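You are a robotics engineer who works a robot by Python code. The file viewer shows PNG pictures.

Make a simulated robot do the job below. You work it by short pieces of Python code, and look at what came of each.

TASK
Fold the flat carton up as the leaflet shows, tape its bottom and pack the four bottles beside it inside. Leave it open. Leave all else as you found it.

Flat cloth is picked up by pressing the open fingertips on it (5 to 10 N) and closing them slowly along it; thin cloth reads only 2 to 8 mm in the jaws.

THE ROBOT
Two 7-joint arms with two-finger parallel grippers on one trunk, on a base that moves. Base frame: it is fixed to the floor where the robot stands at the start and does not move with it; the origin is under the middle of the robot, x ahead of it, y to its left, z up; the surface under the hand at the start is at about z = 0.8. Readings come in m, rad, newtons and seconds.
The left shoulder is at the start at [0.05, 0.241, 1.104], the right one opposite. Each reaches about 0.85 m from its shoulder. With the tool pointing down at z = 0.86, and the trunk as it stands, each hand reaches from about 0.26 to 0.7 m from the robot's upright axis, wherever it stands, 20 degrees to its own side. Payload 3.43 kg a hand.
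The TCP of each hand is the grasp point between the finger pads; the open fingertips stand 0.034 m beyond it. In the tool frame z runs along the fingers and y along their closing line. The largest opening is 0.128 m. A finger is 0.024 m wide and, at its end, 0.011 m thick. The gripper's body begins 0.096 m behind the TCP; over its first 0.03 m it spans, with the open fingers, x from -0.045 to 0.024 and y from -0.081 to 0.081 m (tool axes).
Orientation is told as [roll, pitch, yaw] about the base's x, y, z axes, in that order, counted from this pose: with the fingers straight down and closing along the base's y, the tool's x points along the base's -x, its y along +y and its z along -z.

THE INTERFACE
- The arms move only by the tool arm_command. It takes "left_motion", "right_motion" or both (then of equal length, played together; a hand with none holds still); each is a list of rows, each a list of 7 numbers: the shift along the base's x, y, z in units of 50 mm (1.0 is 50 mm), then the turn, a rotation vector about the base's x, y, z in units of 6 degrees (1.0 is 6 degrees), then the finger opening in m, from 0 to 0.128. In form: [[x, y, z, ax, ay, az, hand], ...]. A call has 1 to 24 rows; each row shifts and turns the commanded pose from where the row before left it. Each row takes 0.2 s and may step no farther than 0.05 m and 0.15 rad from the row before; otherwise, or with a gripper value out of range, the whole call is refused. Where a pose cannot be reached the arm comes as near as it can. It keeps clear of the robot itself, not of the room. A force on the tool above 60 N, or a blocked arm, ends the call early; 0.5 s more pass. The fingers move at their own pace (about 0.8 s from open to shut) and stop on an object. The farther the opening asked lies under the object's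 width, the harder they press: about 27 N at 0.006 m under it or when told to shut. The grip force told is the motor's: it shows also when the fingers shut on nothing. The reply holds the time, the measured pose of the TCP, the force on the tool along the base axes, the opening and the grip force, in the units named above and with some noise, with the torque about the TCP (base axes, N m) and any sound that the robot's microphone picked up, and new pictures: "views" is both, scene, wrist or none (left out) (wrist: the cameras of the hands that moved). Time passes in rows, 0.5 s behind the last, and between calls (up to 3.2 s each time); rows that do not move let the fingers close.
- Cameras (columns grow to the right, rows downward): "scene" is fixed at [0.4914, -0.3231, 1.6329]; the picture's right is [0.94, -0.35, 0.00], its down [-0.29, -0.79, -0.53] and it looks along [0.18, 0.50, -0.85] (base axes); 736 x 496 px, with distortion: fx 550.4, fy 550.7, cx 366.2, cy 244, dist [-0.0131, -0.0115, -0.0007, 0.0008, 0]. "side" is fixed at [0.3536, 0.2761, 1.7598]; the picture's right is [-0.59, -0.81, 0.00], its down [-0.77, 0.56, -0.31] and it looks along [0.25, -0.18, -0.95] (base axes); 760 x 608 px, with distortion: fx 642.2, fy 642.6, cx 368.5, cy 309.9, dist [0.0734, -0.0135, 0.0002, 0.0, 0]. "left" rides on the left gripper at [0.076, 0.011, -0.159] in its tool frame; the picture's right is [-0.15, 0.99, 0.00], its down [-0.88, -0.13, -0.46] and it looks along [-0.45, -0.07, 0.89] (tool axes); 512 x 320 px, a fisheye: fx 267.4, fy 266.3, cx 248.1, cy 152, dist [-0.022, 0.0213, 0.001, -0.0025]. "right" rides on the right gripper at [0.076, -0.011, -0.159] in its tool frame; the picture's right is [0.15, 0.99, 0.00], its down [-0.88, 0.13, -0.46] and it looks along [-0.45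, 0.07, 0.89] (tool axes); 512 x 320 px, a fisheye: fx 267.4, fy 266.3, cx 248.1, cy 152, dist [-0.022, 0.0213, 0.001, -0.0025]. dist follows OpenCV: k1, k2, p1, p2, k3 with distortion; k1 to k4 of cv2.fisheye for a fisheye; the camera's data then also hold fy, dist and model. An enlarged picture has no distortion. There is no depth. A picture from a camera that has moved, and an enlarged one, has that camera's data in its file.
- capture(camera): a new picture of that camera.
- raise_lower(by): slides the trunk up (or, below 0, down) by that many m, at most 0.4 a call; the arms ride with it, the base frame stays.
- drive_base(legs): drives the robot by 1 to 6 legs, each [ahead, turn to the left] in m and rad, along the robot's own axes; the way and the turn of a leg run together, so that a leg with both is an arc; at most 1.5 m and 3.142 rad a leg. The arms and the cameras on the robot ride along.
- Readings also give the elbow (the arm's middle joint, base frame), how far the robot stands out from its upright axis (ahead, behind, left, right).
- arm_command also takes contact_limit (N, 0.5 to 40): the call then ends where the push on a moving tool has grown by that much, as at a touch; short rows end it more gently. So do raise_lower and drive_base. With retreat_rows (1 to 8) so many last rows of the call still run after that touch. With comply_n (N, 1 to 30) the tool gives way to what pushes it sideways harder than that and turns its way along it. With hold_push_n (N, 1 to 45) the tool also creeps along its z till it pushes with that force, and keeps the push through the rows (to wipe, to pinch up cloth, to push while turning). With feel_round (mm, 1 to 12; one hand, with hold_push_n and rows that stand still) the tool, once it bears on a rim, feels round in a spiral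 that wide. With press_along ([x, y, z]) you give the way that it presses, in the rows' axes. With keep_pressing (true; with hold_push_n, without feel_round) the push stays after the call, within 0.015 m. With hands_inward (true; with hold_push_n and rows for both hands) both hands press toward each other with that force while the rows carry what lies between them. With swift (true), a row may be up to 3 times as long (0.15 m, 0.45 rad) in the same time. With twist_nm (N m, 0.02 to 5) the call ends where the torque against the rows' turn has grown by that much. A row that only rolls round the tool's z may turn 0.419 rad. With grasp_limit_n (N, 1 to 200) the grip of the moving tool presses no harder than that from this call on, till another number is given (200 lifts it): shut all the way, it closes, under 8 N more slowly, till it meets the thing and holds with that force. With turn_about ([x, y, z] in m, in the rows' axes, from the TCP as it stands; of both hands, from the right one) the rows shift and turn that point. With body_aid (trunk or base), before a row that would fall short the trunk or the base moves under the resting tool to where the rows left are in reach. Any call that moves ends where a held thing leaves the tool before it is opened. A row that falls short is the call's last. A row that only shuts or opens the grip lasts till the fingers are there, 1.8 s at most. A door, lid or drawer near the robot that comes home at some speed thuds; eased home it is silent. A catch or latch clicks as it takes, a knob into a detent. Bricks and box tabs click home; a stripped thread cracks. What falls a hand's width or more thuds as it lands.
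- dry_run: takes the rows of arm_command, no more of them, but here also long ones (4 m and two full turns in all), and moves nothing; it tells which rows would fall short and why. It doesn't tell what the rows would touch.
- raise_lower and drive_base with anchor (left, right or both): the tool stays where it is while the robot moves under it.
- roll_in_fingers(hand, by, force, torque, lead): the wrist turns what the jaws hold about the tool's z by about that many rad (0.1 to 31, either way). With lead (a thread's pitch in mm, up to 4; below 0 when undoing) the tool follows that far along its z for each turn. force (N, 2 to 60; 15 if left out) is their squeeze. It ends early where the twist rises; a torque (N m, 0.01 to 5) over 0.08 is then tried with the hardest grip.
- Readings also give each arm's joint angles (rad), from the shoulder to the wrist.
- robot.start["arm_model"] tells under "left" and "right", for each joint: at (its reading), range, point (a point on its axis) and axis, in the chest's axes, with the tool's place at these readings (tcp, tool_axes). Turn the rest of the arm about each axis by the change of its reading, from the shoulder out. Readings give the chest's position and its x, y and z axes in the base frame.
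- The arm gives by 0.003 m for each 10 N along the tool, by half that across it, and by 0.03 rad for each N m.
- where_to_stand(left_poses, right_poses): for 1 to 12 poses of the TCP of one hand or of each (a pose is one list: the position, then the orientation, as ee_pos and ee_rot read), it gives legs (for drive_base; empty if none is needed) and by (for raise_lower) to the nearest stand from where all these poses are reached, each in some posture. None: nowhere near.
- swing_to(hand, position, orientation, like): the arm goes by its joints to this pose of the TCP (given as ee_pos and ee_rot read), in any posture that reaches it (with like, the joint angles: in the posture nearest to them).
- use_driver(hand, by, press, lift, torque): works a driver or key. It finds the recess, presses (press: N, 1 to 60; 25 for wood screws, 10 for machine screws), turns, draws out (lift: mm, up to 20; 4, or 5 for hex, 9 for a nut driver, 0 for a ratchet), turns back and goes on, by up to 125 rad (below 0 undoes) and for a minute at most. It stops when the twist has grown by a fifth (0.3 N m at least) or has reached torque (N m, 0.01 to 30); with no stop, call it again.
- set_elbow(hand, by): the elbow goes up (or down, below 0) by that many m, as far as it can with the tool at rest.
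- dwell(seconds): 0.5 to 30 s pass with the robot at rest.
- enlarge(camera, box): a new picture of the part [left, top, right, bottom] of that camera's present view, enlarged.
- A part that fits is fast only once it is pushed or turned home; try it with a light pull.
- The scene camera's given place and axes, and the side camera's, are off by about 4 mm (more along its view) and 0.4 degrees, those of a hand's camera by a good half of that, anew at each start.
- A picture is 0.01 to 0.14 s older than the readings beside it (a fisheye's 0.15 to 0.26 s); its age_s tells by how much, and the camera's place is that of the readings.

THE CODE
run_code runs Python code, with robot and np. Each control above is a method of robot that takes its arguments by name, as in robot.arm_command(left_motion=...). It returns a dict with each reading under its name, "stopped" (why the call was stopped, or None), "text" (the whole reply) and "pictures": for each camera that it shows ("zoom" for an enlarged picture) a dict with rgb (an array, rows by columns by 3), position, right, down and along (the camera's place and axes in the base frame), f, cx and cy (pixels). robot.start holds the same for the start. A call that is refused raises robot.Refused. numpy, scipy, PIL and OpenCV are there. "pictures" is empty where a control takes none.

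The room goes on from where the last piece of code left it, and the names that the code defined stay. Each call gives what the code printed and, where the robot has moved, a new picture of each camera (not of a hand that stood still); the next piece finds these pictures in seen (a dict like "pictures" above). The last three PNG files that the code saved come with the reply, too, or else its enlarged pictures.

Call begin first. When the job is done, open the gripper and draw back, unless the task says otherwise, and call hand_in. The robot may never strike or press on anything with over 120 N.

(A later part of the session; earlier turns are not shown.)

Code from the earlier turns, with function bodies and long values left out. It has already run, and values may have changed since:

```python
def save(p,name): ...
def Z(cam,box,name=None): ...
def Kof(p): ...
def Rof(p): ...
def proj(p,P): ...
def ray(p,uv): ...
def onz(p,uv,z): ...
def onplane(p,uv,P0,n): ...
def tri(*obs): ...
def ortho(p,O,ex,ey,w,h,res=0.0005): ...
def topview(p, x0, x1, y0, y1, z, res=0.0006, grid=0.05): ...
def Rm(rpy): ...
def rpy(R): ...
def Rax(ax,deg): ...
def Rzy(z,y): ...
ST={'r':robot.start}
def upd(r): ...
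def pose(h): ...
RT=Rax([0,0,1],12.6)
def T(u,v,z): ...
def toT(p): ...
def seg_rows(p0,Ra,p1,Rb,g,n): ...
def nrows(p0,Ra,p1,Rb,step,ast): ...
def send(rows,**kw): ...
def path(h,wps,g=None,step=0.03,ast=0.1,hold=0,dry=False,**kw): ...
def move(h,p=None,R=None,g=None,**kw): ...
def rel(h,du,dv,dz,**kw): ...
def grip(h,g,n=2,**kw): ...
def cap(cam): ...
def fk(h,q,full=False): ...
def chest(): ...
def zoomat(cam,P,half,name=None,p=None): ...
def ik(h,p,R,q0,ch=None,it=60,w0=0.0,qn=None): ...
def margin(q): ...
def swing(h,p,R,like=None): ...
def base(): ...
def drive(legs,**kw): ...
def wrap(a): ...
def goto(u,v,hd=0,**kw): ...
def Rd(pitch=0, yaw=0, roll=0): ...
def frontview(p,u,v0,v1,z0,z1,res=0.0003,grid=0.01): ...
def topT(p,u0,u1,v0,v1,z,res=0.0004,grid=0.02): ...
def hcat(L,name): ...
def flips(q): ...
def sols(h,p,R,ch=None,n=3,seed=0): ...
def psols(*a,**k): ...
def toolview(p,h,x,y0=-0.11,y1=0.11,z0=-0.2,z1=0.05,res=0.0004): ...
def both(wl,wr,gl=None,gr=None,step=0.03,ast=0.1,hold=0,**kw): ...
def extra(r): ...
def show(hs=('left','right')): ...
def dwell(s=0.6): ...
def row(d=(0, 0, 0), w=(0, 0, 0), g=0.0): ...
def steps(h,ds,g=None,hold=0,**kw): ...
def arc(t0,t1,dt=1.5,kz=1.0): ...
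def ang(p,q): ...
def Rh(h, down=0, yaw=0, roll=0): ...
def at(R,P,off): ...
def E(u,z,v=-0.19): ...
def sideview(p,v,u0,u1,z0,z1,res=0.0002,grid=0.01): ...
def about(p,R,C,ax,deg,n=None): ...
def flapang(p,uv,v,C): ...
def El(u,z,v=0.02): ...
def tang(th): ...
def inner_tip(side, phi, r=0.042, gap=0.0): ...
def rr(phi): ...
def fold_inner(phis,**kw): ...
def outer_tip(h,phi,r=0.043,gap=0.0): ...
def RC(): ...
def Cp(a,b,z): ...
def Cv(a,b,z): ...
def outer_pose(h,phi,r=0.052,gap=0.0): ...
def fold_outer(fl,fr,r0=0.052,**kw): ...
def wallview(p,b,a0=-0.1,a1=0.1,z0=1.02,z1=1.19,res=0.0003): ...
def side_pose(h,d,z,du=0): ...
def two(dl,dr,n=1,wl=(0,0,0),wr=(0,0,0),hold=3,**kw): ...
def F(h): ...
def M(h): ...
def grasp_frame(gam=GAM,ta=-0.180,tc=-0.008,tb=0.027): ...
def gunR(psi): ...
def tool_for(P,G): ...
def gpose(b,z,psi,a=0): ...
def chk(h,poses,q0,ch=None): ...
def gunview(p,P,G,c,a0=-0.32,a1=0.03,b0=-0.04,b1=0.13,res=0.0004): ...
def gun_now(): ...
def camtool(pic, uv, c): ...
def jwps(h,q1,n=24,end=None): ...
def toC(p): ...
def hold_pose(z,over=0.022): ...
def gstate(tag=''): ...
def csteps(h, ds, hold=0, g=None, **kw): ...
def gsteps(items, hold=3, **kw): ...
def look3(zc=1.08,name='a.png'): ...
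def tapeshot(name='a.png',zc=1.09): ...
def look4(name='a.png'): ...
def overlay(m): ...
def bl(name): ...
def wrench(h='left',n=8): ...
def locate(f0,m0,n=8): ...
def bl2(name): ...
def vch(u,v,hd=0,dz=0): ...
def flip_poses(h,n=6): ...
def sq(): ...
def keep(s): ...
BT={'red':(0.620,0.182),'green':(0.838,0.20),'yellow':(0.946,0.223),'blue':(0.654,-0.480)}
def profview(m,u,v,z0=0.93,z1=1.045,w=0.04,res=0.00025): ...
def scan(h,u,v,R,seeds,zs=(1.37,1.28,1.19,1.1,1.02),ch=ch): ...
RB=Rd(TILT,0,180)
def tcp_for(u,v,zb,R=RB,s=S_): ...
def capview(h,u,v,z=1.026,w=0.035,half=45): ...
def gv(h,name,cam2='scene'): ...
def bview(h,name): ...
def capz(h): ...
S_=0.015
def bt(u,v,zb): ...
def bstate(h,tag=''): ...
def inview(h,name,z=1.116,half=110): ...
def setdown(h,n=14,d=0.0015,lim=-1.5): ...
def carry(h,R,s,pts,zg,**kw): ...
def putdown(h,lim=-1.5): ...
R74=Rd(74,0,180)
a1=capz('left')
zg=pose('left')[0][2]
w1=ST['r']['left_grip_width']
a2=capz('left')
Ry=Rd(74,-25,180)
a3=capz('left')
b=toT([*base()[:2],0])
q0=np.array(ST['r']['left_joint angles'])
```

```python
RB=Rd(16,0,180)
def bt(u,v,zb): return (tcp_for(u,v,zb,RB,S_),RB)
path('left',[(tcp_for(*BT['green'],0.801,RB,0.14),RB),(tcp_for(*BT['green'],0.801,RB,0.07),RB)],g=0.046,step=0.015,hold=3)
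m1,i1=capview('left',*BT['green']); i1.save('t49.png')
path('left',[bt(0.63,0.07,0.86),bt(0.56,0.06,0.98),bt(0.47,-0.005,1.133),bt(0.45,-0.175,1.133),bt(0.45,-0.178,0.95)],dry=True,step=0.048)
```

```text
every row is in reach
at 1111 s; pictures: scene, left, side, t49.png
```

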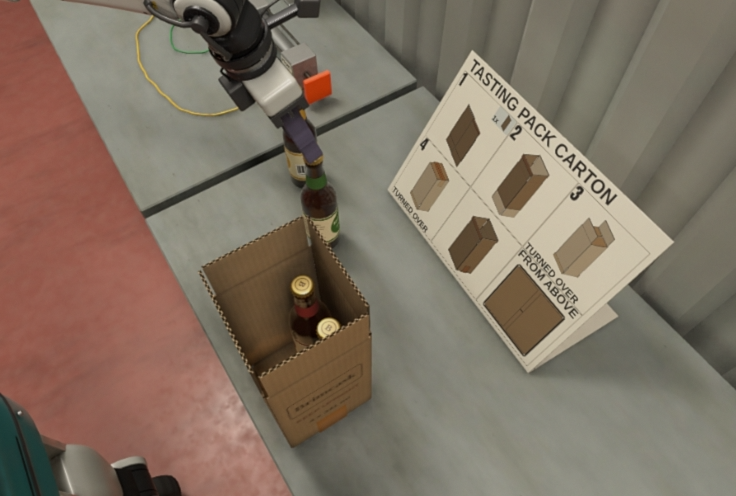

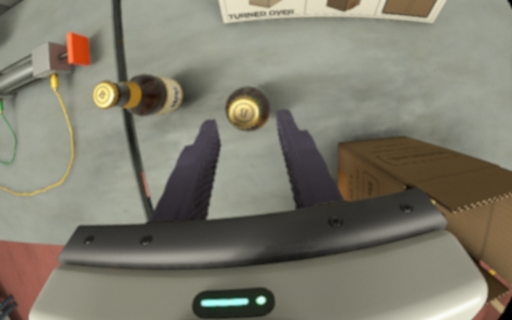

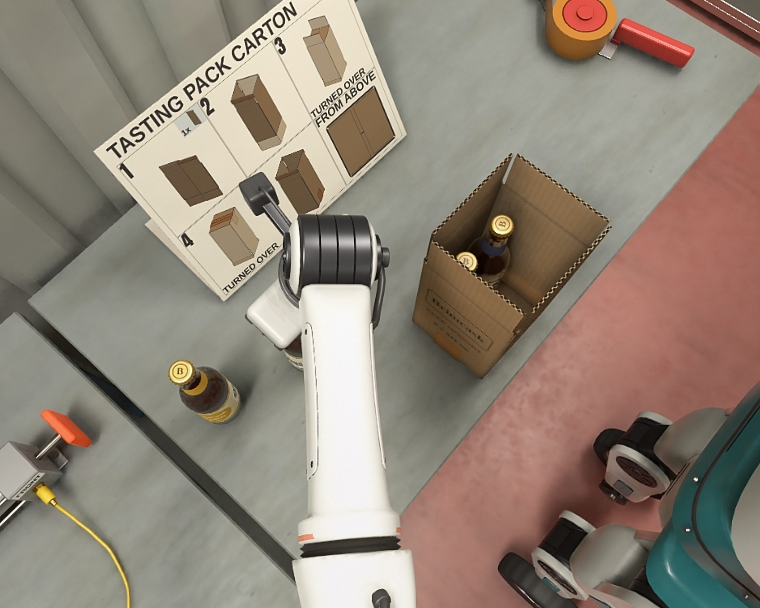

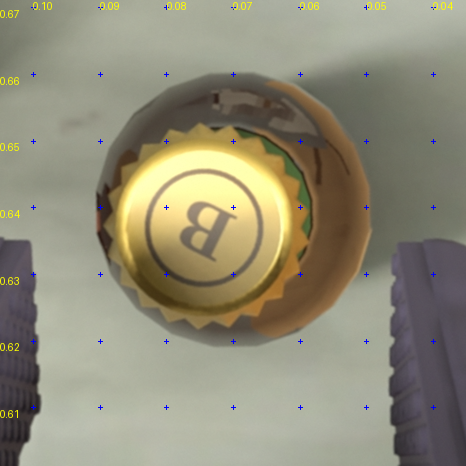

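```python
print(toT(pose('left')[0]),(RT.T@pose('left')[1]).round(3))
BT['green']=(0.637,0.075)
path('left',[(tcp_for(*BT['green'],0.801,RB,0.055),RB),bt(*BT['green'],0.801)],g=0.046,step=0.008,hold=4)
bstate('left'); m1,i1=capview('left',*BT['green']); hcat([capz('left'),i1],'t50.png')
```

```text
[0.618  0.0712 1.0907] [[ 0.961 -0.002  0.275]
 [-0.001 -1.    -0.003]
 [ 0.275  0.003 -0.961]]
 cap [0.6371 0.0741 1.0228] bottom [0.6363 0.0749 0.8003] F [ 0.5 -0.8 -0.9] M [ 0.02 -0.02  0.02] w 0.0458 q [ 1.91  0.65 -1.98  1.45 -1.48  1.21  0.79]
at 1113 s; pictures: scene, left, side, t50.png
```

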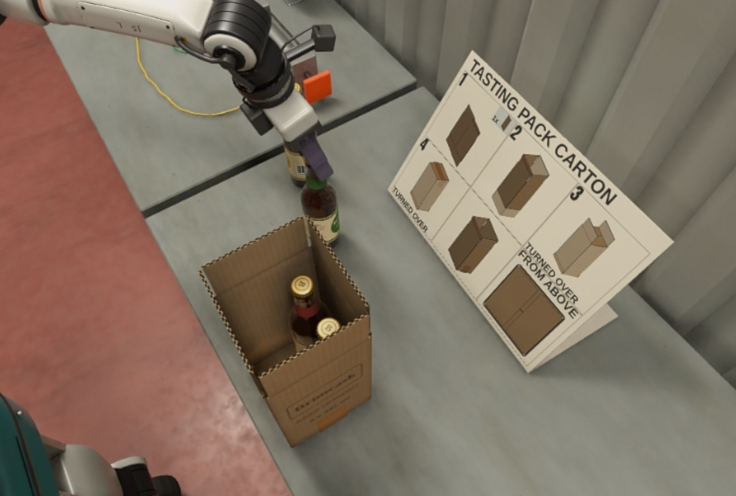

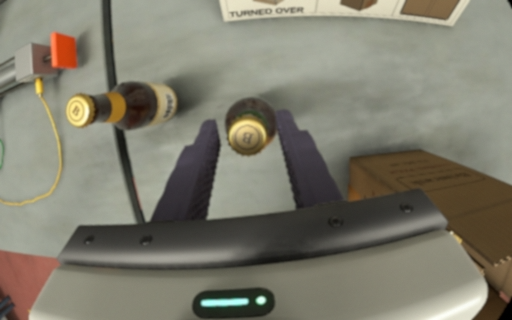

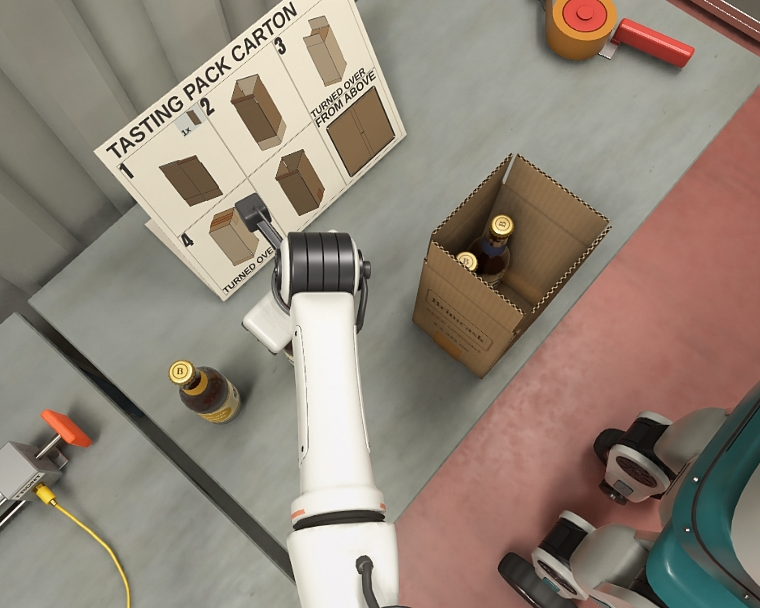

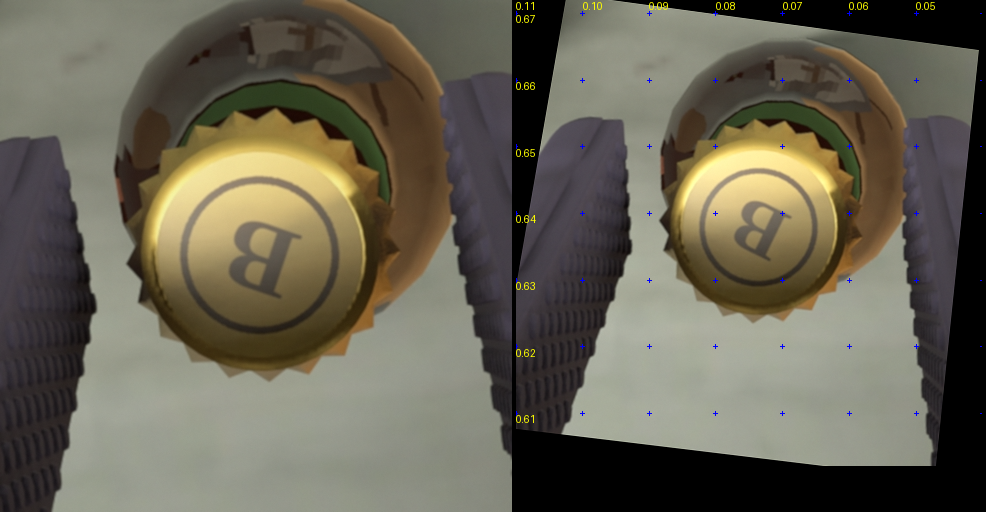

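```python
steps('left',[(0.0003,0.0012,0.0005)],hold=3)
grip('left',0.036,2); grip('left',0.0,2); dwell(0.5); bstate('left'); a0=capz('left')
steps('left',[(0,0,0.002)]*6,hold=3); dwell(2); bot,f=bstate('left'); a1=capz('left')
def ringr(a):
    return None
if f[2]<-4.3 and ST['r']['left_grip_width']>0.026:
    path('left',[bt(0.63,0.07,0.86),bt(0.56,0.06,0.98),bt(0.47,0.0,1.135),bt(0.451,-0.172,1.135)],step=0.012,hold=5); bstate('left')
a2=capz('left'); hcat([a0,a1,a2],'t51.png'); inview('left','t52.png')
```

```text
cap [0.6381 0.0748 1.025 ] bottom [0.6374 0.0756 0.8025] F [ 0.4 -0.4  0.8] M [-0.03  0.02  0.  ] w 0.0283 q [ 1.91  0.65 -1.98  1.45 -1.48  1.22  0.79]
 cap [0.6381 0.0762 1.0351] bottom [0.6367 0.0768 0.8126] F [ 0.8 -0.8 -5. ] M [0.03 0.04 0.01] w 0.0283 q [ 1.92  0.65 -1.97  1.45 -1.47  1.24  0.78]
 cap [ 0.4506 -0.1752  1.3588] bottom [ 0.4523 -0.175   1.1363] F [-0.4 -0.6 -5.3] M [-0.02  0.03  0.01] w 0.0283 q [ 2.51  0.04 -1.64  1.11 -0.96  1.82  1.13]
at 1132 s; pictures: scene, left, side, t51.png, t52.png
```

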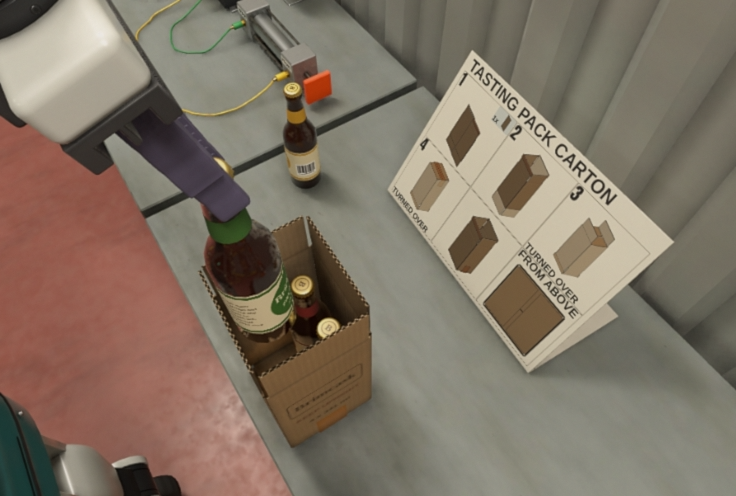

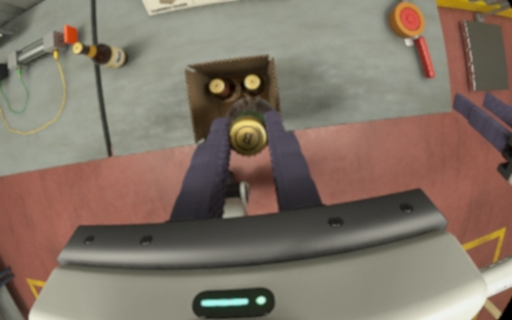

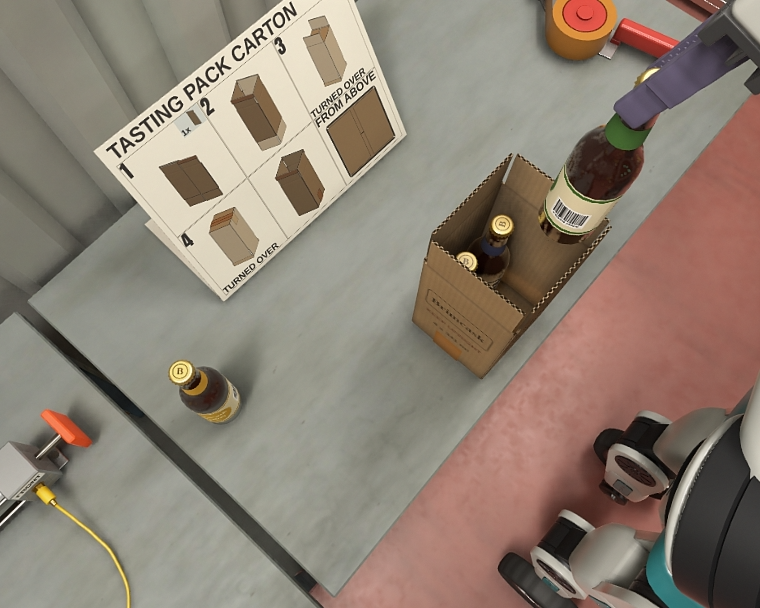

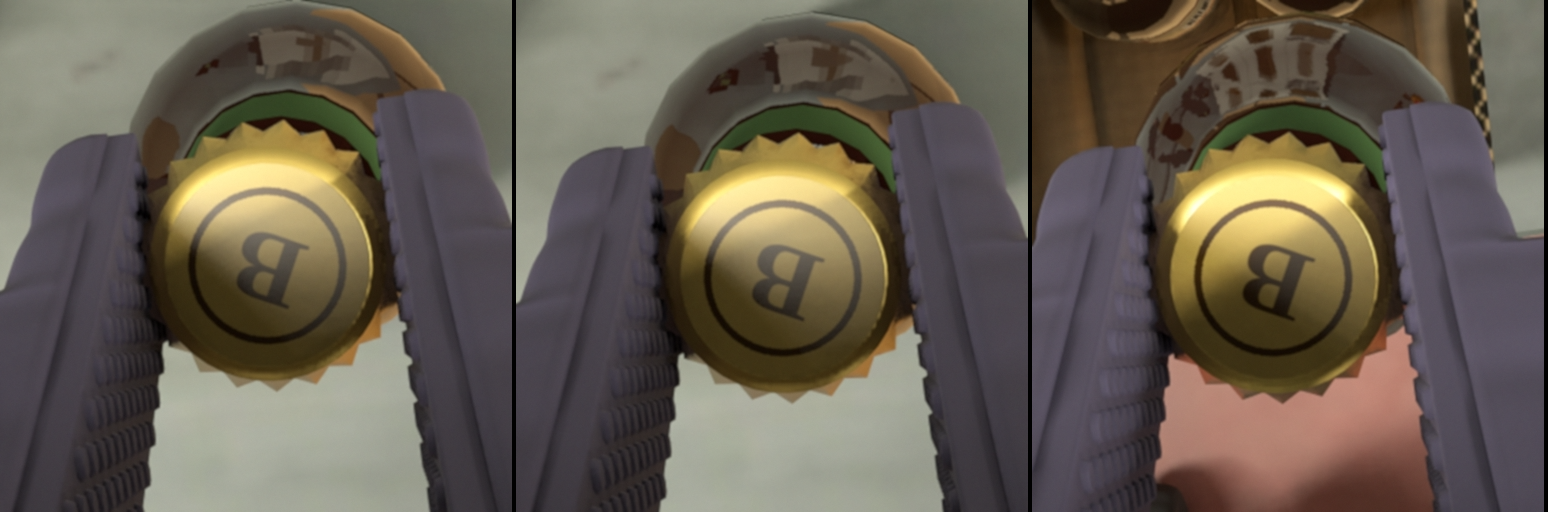

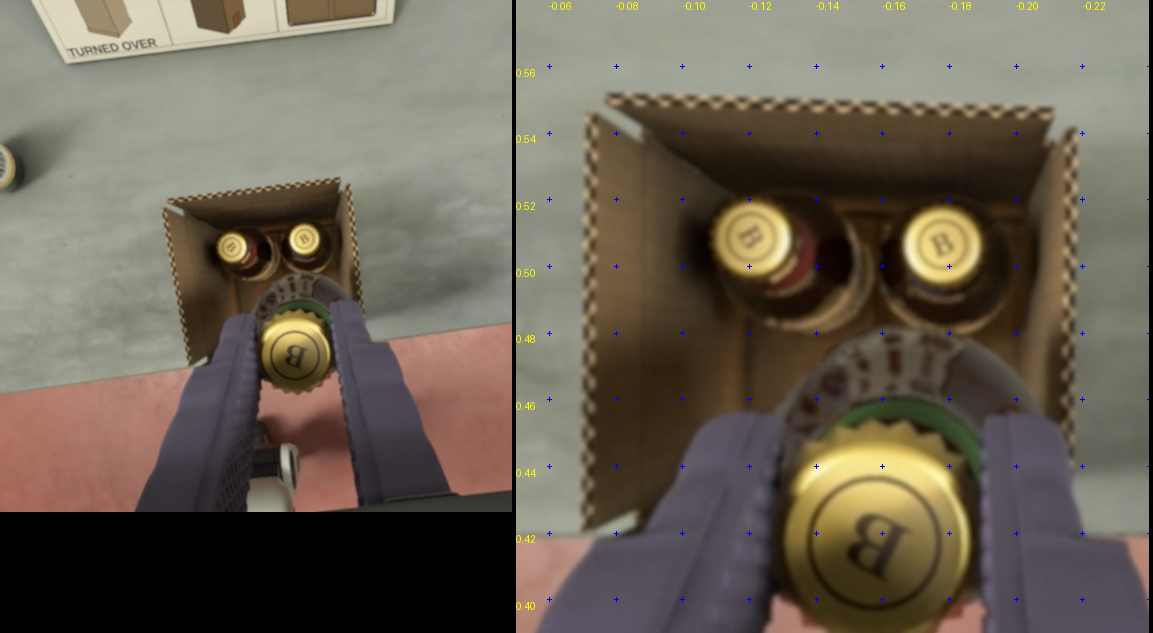

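```python
r=path('left',[bt(0.456,-0.168,1.135),bt(0.456,-0.168,1.09)],step=0.006,hold=2,contact_limit=3.5); bstate('left')
if not r['stopped']:
    r=path('left',[bt(0.454,-0.168,1.02),bt(0.451,-0.170,0.975)],step=0.01,hold=4,contact_limit=4); bstate('left')
inview('left','t53.png',z=1.046,half=130)
m=zoomat('scene',Cp(-0.03,-0.03,1.1),70); m2=zoomat('side',Cp(-0.03,-0.03,1.1),80); hcat([m['rgb'],m2['rgb']],'t54.png')
```

```text
cap [ 0.4551 -0.1666  1.3141] bottom [ 0.4542 -0.1672  1.0916] F [ 0.2 -0.2 -5.5] M [ 0.02 -0.    0.02] w 0.0283 q [ 2.47  0.12 -1.69  1.3  -0.96  1.7   1.19]
 cap [ 0.4519 -0.1697  1.1959] bottom [ 0.4518 -0.1686  0.9734] F [-0.1  0.4 -5.1] M [ 0.05  0.05 -0.01] w 0.0283 q [ 2.36  0.17 -1.77  1.64 -1.08  1.46  1.4 ]
at 1141 s; pictures: scene, left, side, t53.png, t54.png
```

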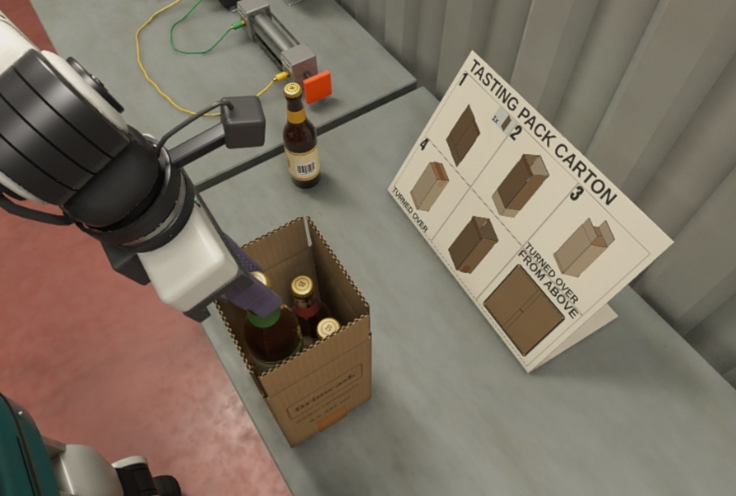

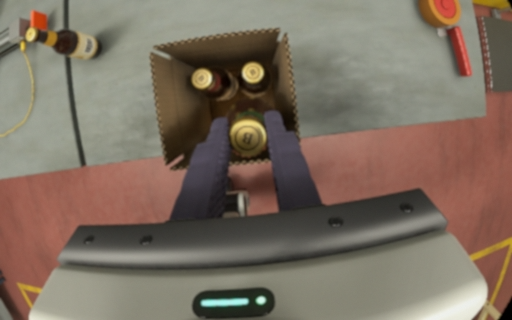

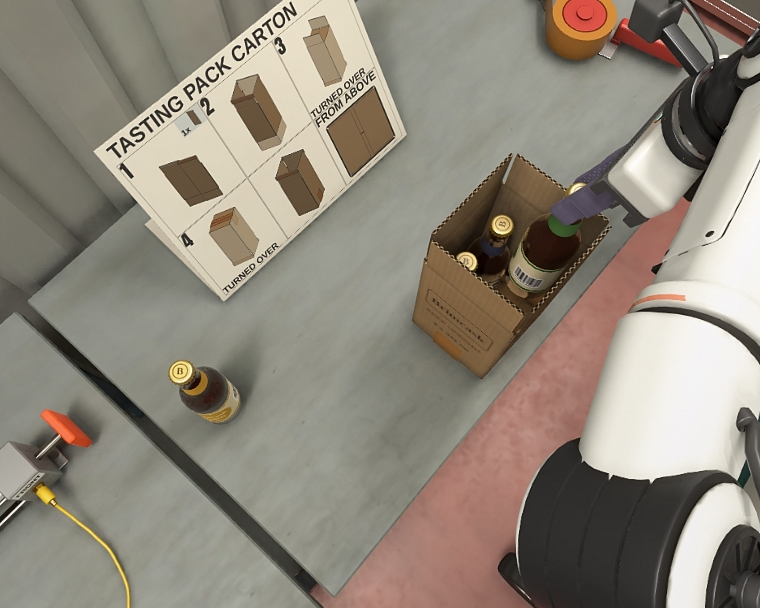

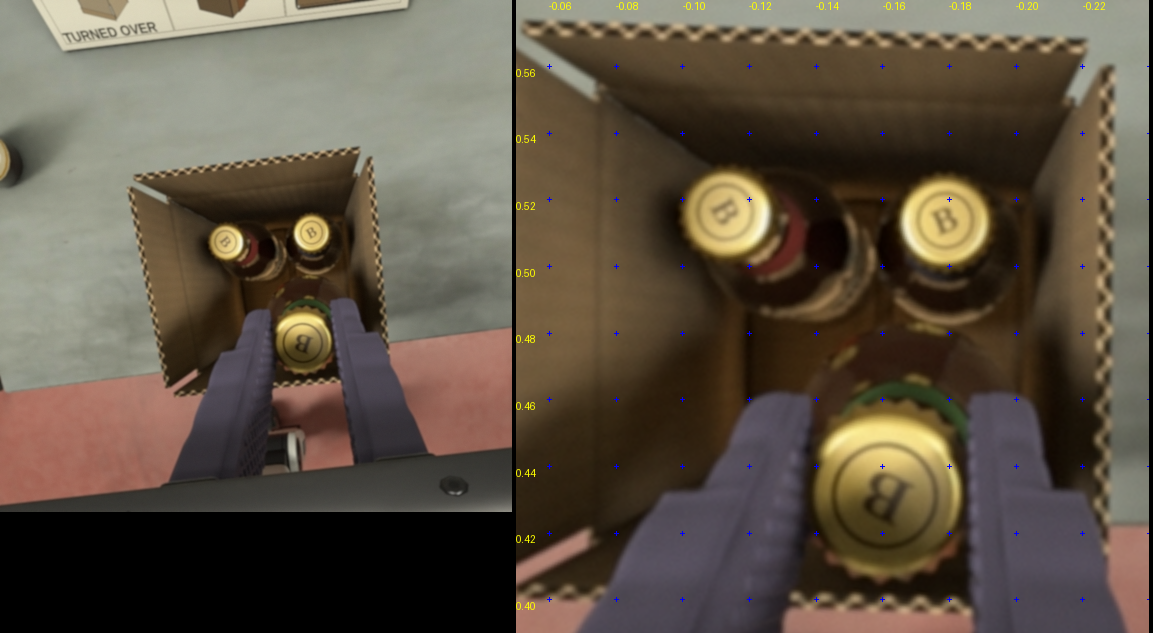

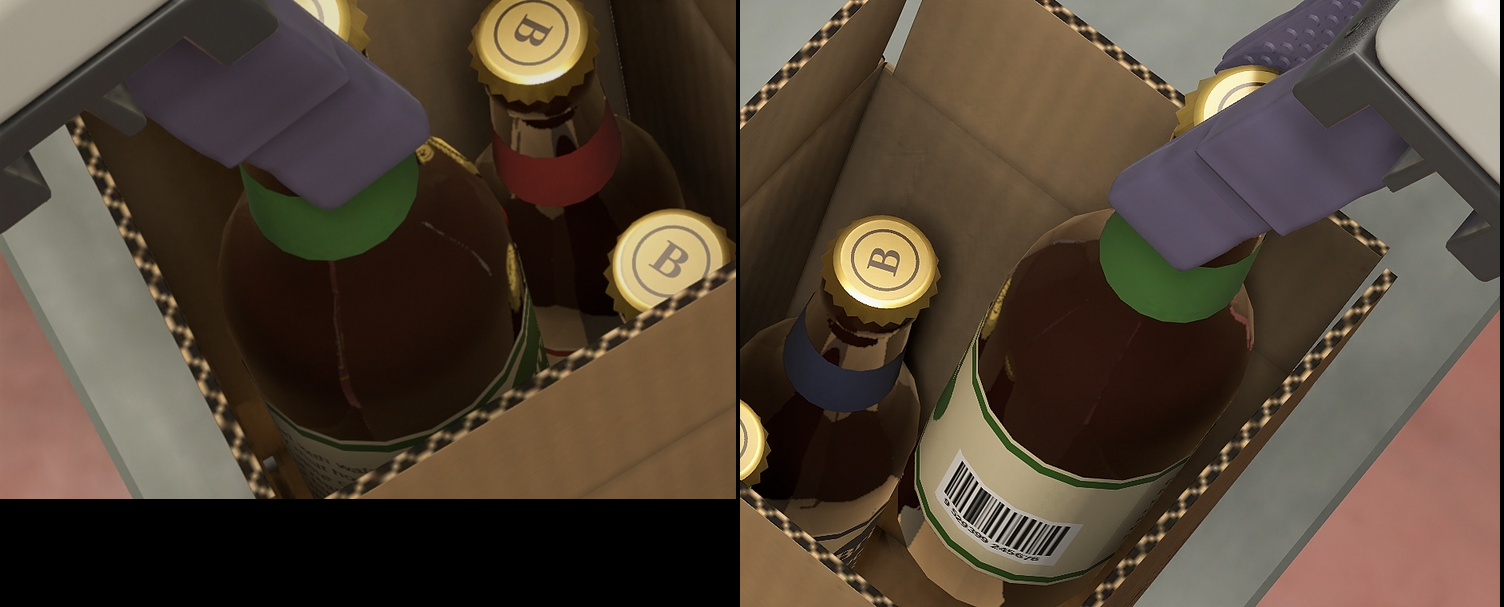

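```python
r=path('left',[bt(0.4505,-0.171,0.96),bt(0.4505,-0.171,0.90)],step=0.006,hold=3,contact_limit=3.5); bstate('left')
if not r['stopped']:
    r=path('left',[bt(0.4505,-0.172,0.845)],step=0.006,hold=4,contact_limit=4); bstate('left')
inview('left','t55.png',z=1.046,half=150)
```

```text
cap [ 0.4508 -0.1709  1.1223] bottom [ 0.4516 -0.1709  0.8998] F [-0.3 -0.4 -4.9] M [0.01 0.06 0.  ] w 0.0283 q [ 2.28  0.17 -1.86  1.79 -1.19  1.29  1.51]
 cap [ 0.4488 -0.1719  1.0691] bottom [ 0.4499 -0.1724  0.8466] F [ 0.6  1.  -6.1] M [0.04 0.01 0.01] w 0.0283 q [ 2.21  0.13 -1.93  1.85 -1.3   1.19  1.61]
at 1148 s; pictures: scene, left, side, t55.png
```

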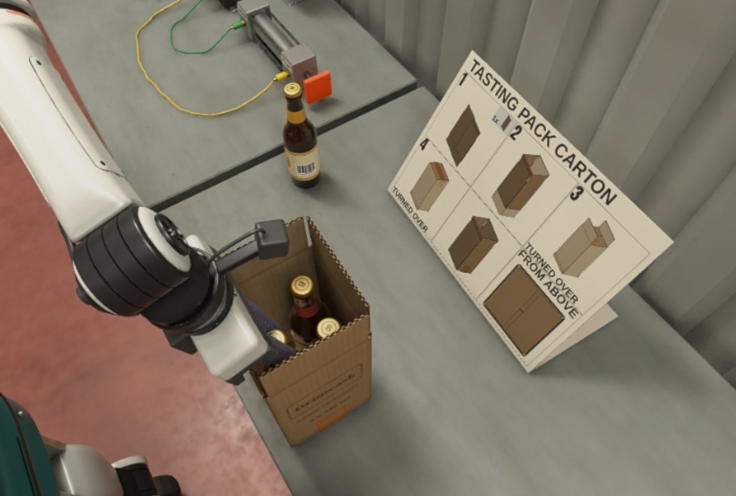

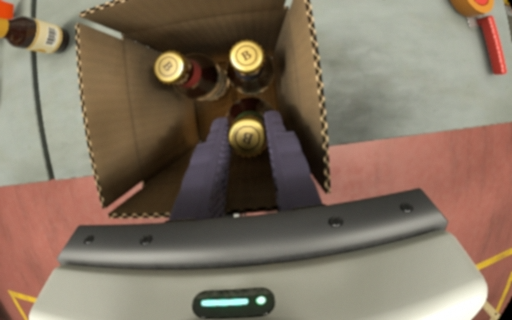

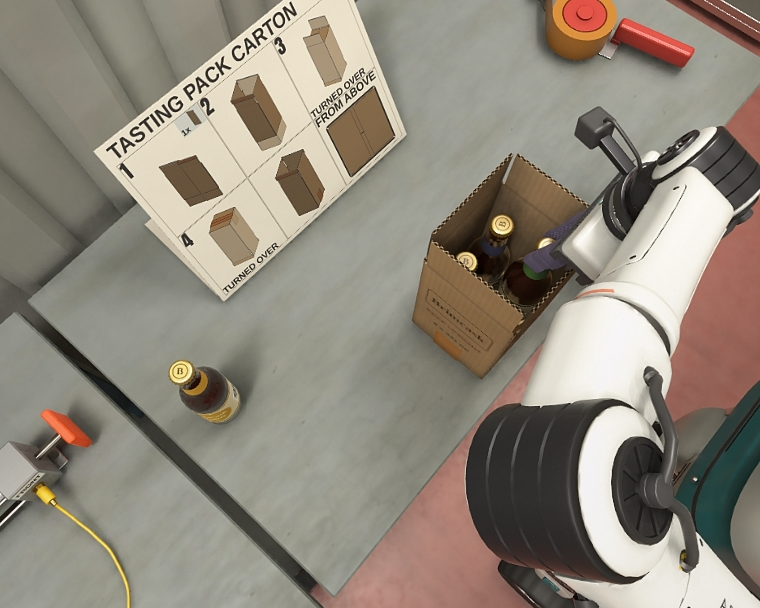

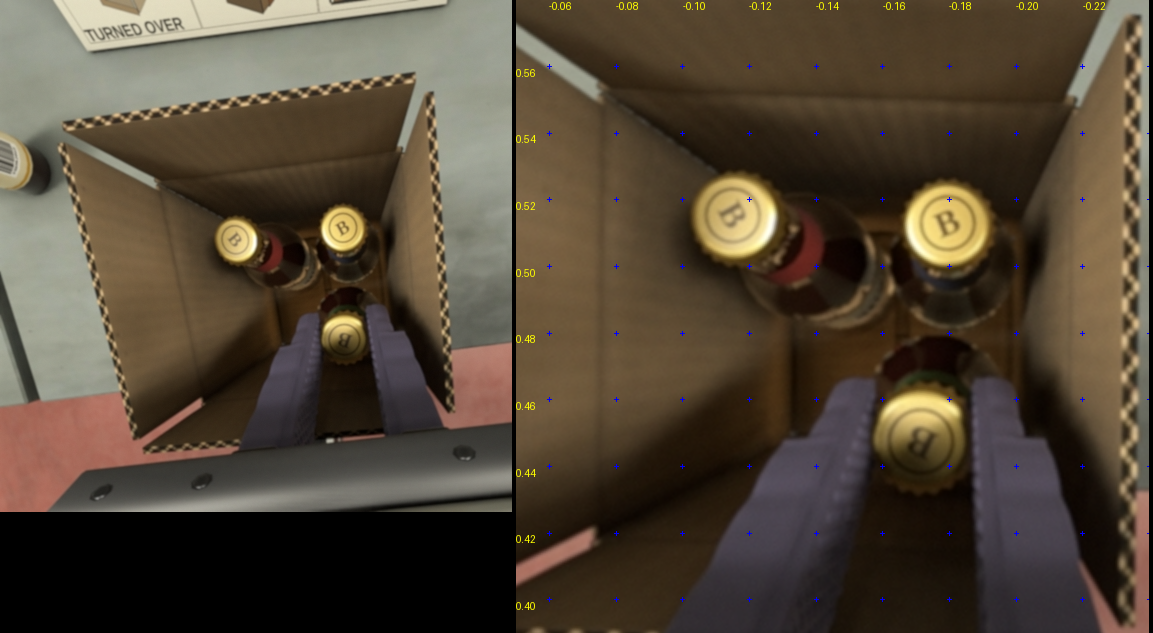

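```python
path('left',[bt(0.4505,-0.181,0.838)],step=0.004,hold=3); bot,f=bstate('left')
r=path('left',[bt(0.4505,-0.181,0.815)],step=0.004,hold=3,contact_limit=5); bot,f=bstate('left')
if setdown('left',d=0.0012):
    grip('left',0.034,4); print(F('left').round(1),ST['r']['left_grip_width'])
    steps('left',[(0,0,0.005)]*6,hold=2); print(F('left').round(1))
    steps('left',[(0.003,0.005,0.016)]*8,hold=3); grip('left',0.09,3); print(F('left').round(1),toT(pose('left')[0]))
inview('left','t56.png',z=1.046,half=110)
```

```text
cap [ 0.452  -0.1817  1.058 ] bottom [ 0.4511 -0.1815  0.8355] F [-0.5  0.8 -5.4] M [-0.02  0.05 -0.01] w 0.0283 q [ 2.18  0.1  -1.94  1.82 -1.31  1.18  1.61]
 cap [ 0.4503 -0.1797  1.0396] bottom [ 0.4494 -0.1795  0.8171] F [ 0.2  0.3 -6.2] M [ 0.05 -0.   -0.06] w 0.0283 q [ 2.17  0.09 -1.98  1.84 -1.34  1.14  1.64]
 cap [ 0.4505 -0.1798  1.0386] bottom [ 0.4496 -0.1796  0.8161] F [ 0.3  0.4 -6.1] M [-0.01  0.01 -0.04] w 0.0283 q [ 2.17  0.09 -1.98  1.84 -1.34  1.14  1.64]
 cap [ 0.4502 -0.1799  1.0371] bottom [ 0.4492 -0.1797  0.8146] F [ 1.  -0.  -5.3] M [ 0.01  0.04 -0.04] w 0.0283 q [ 2.16  0.08 -1.98  1.84 -1.34  1.14  1.64]
 cap [ 0.4511 -0.18    1.0362] bottom [ 0.4501 -0.1798  0.8137] F [ 0.4 -0.5 -5.2] M [-0.02  0.06  0.01] w 0.0283 q [ 2.16  0.08 -1.98  1.84 -1.34  1.13  1.65]
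 cap [ 0.4516 -0.1801  1.0331] bottom [ 0.4509 -0.1801  0.8106] F [-0.3  0.3 -5.4] M [-0.06  0.09  0.  ] w 0.0283 q [ 2.16  0.08 -1.98  1.84 -1.35  1.13  1.65]
 cap [ 0.45   -0.1813  1.0337] bottom [ 0.4493 -0.1813  0.8112] F [-0.1 -0.4 -5.6] M [-0.01  0.03 -0.05] w 0.0283 q [ 2.16  0.08 -1.98  1.84 -1.35  1.13  1.65]
 cap [ 0.4503 -0.1822  1.0317] bottom [ 0.4502 -0.1828  0.8092] F [ 0.7 -0.4 -5. ] M [-0.02  0.1   0.01] w 0.0283 q [ 2.16  0.08 -1.99  1.85 -1.36  1.13  1.66]
 cap [ 0.4504 -0.1822  1.0314] bottom [ 0.4504 -0.1828  0.8089] F [ 1.3  0.6 -0.6] M [ 0.06  0.08 -0.02] w 0.0283 q [ 2.16  0.08 -1.99  1.85 -1.36  1.13  1.66]
[ 0.2 -0.6  0.9] 0.034
[-0.7  0.8 -0.3]
[-0.3 -0.1 -0.3] [ 0.4689 -0.1402  1.203 ]
at 1165 s; pictures: scene, left, side, t56.png
```

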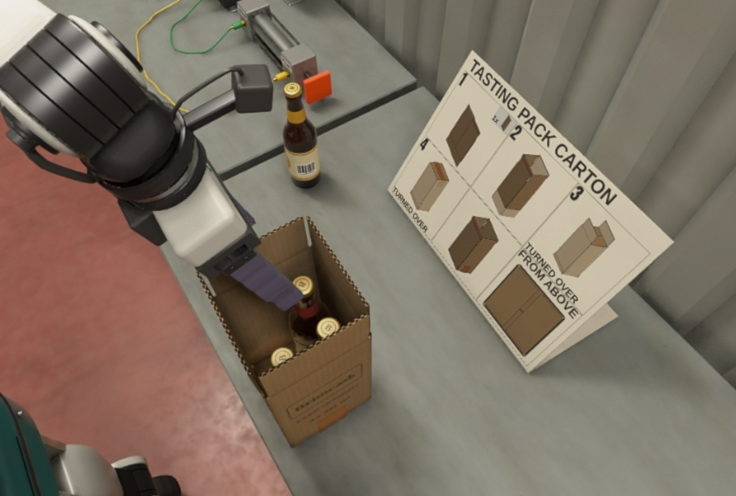

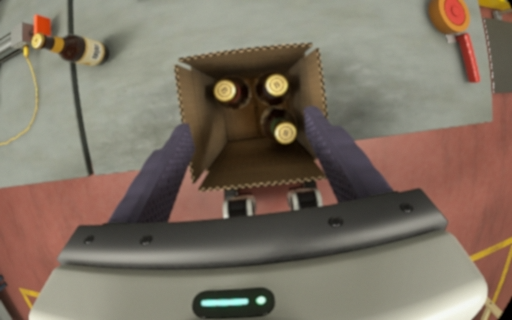

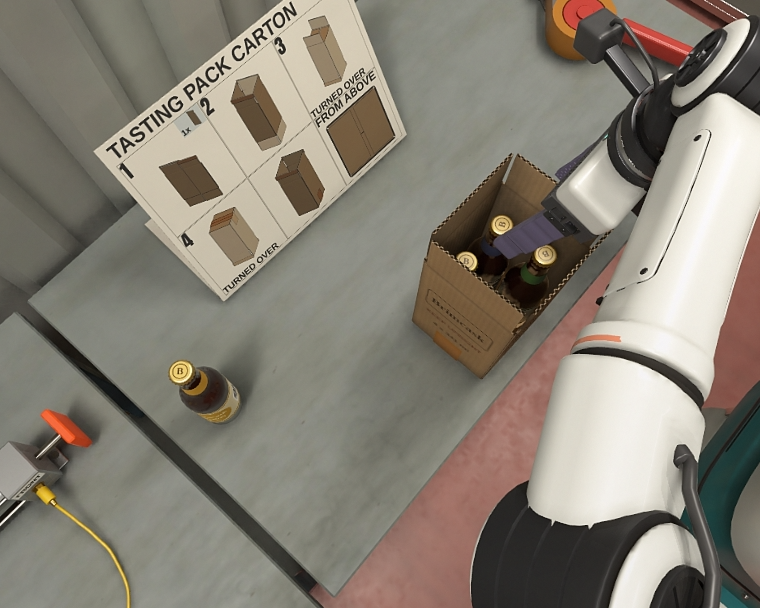

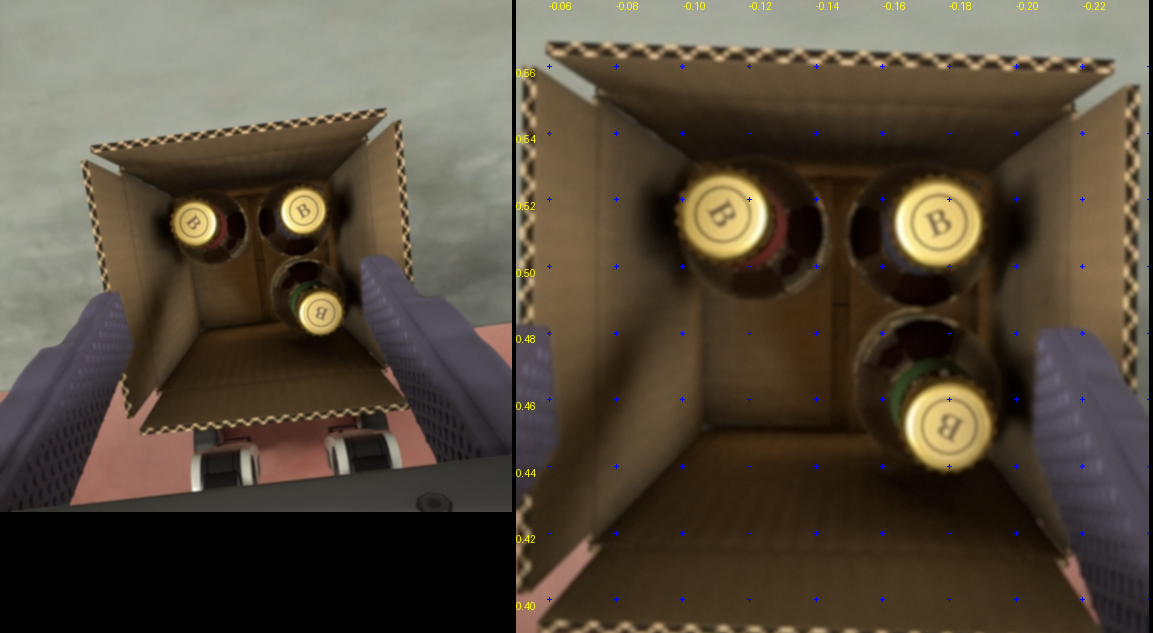

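```python
path('left',[(T(0.50,-0.05,1.21),RB),(tcp_for(*BT['yellow'],0.801,RB,0.15),RB),(tcp_for(*BT['yellow'],0.801,RB,0.07),RB)],g=0.046,step=0.02,hold=5)
m1,i1=capview('left',*BT['yellow']); i1.save('t57.png'); print(BT['yellow'],np.round(ST['r']['left_joint angles'],2))
```

```text
(np.float64(0.6807259388204173), np.float64(0.2144804891782815)) [ 2.    0.78 -2.04  1.17 -1.33  1.29  0.35]
at 1172 s; pictures: scene, left, side, t57.png
```

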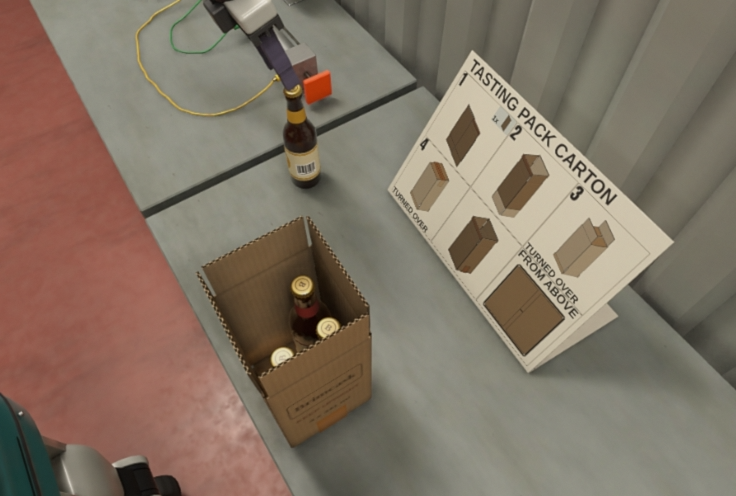

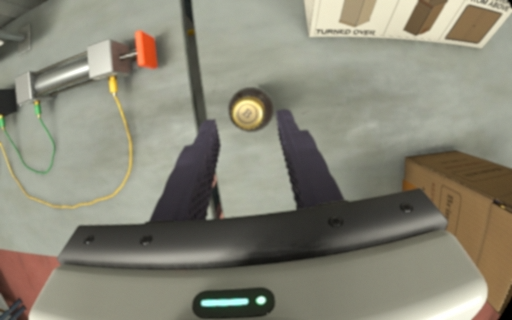

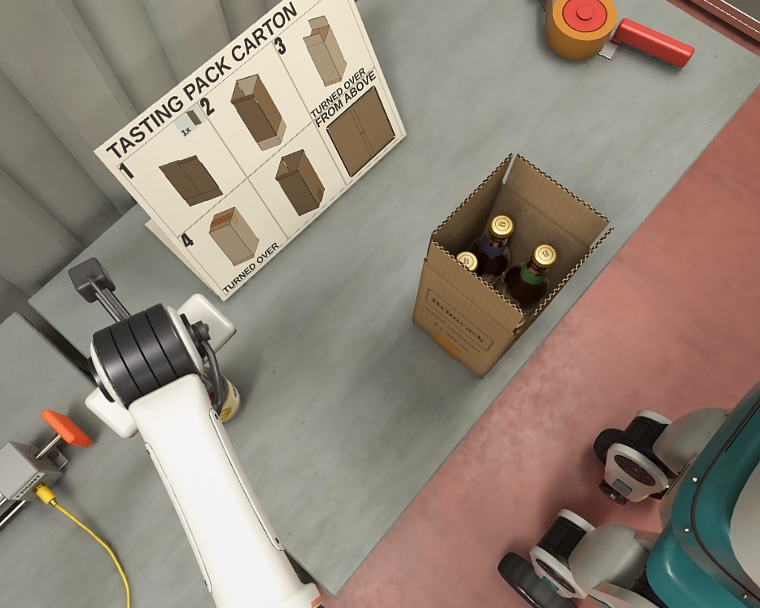

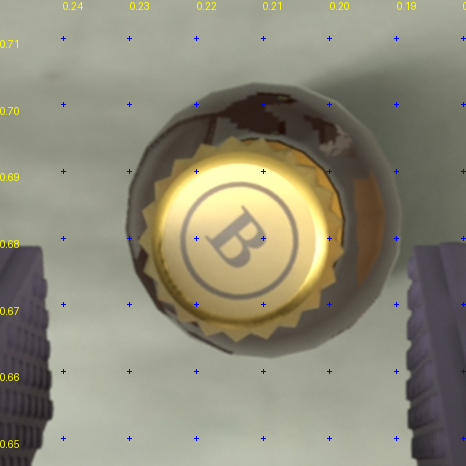

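```python
BT['yellow']=(0.680,0.215)
path('left',[(tcp_for(*BT['yellow'],0.801,RB,0.055),RB),bt(*BT['yellow'],0.8015)],g=0.046,step=0.008,hold=4); bstate('left'); a0=capz('left')
grip('left',0.036,2); grip('left',0.0,2); dwell(0.5); bstate('left'); a1=capz('left')
steps('left',[(0,0,0.002)]*6,hold=3); dwell(2); bot,f=bstate('left')
if f[2]<-4.3 and ST['r']['left_grip_width']>0.026:
    wps=[bt(0.67,0.21,0.86),bt(0.57,0.12,0.98),bt(0.47,0.0,1.135),bt(0.456,-0.118,1.135)]
    path('left',wps,dry=True,step=0.04)
    path('left',wps,step=0.012,hold=5); bstate('left')
a2=capz('left'); hcat([a0,a1,a2],'t58.png'); inview('left','t59.png')
```

```text
cap [0.6782 0.2152 1.0237] bottom [0.6789 0.2156 0.8012] F [ 0.5 -0.2 -0.9] M [-0.01  0.   -0.03] w 0.046 q [ 1.89  0.76 -2.04  1.12 -1.35  1.19  0.32]
 cap [0.678  0.2147 1.0237] bottom [0.6784 0.2143 0.8012] F [ 0.7 -0.6  0.3] M [ 0.04 -0.03 -0.01] w 0.0297 q [ 1.88  0.76 -2.04  1.12 -1.34  1.19  0.32]
 cap [0.6794 0.2164 1.0348] bottom [0.6787 0.2156 0.8123] F [ 0.5 -0.1 -5.6] M [-0.01  0.03  0.01] w 0.0297 q [ 1.9   0.75 -2.03  1.11 -1.34  1.22  0.31]
every row is in reach
 cap [ 0.455  -0.1183  1.3589] bottom [ 0.4549 -0.117   1.1364] F [ 0.4  0.4 -4.9] M [0.   0.   0.02] w 0.0297 q [ 2.56  0.2  -1.72  1.25 -0.91  1.79  1.08]
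at 1192 s; pictures: scene, left, side, t58.png, t59.png
```

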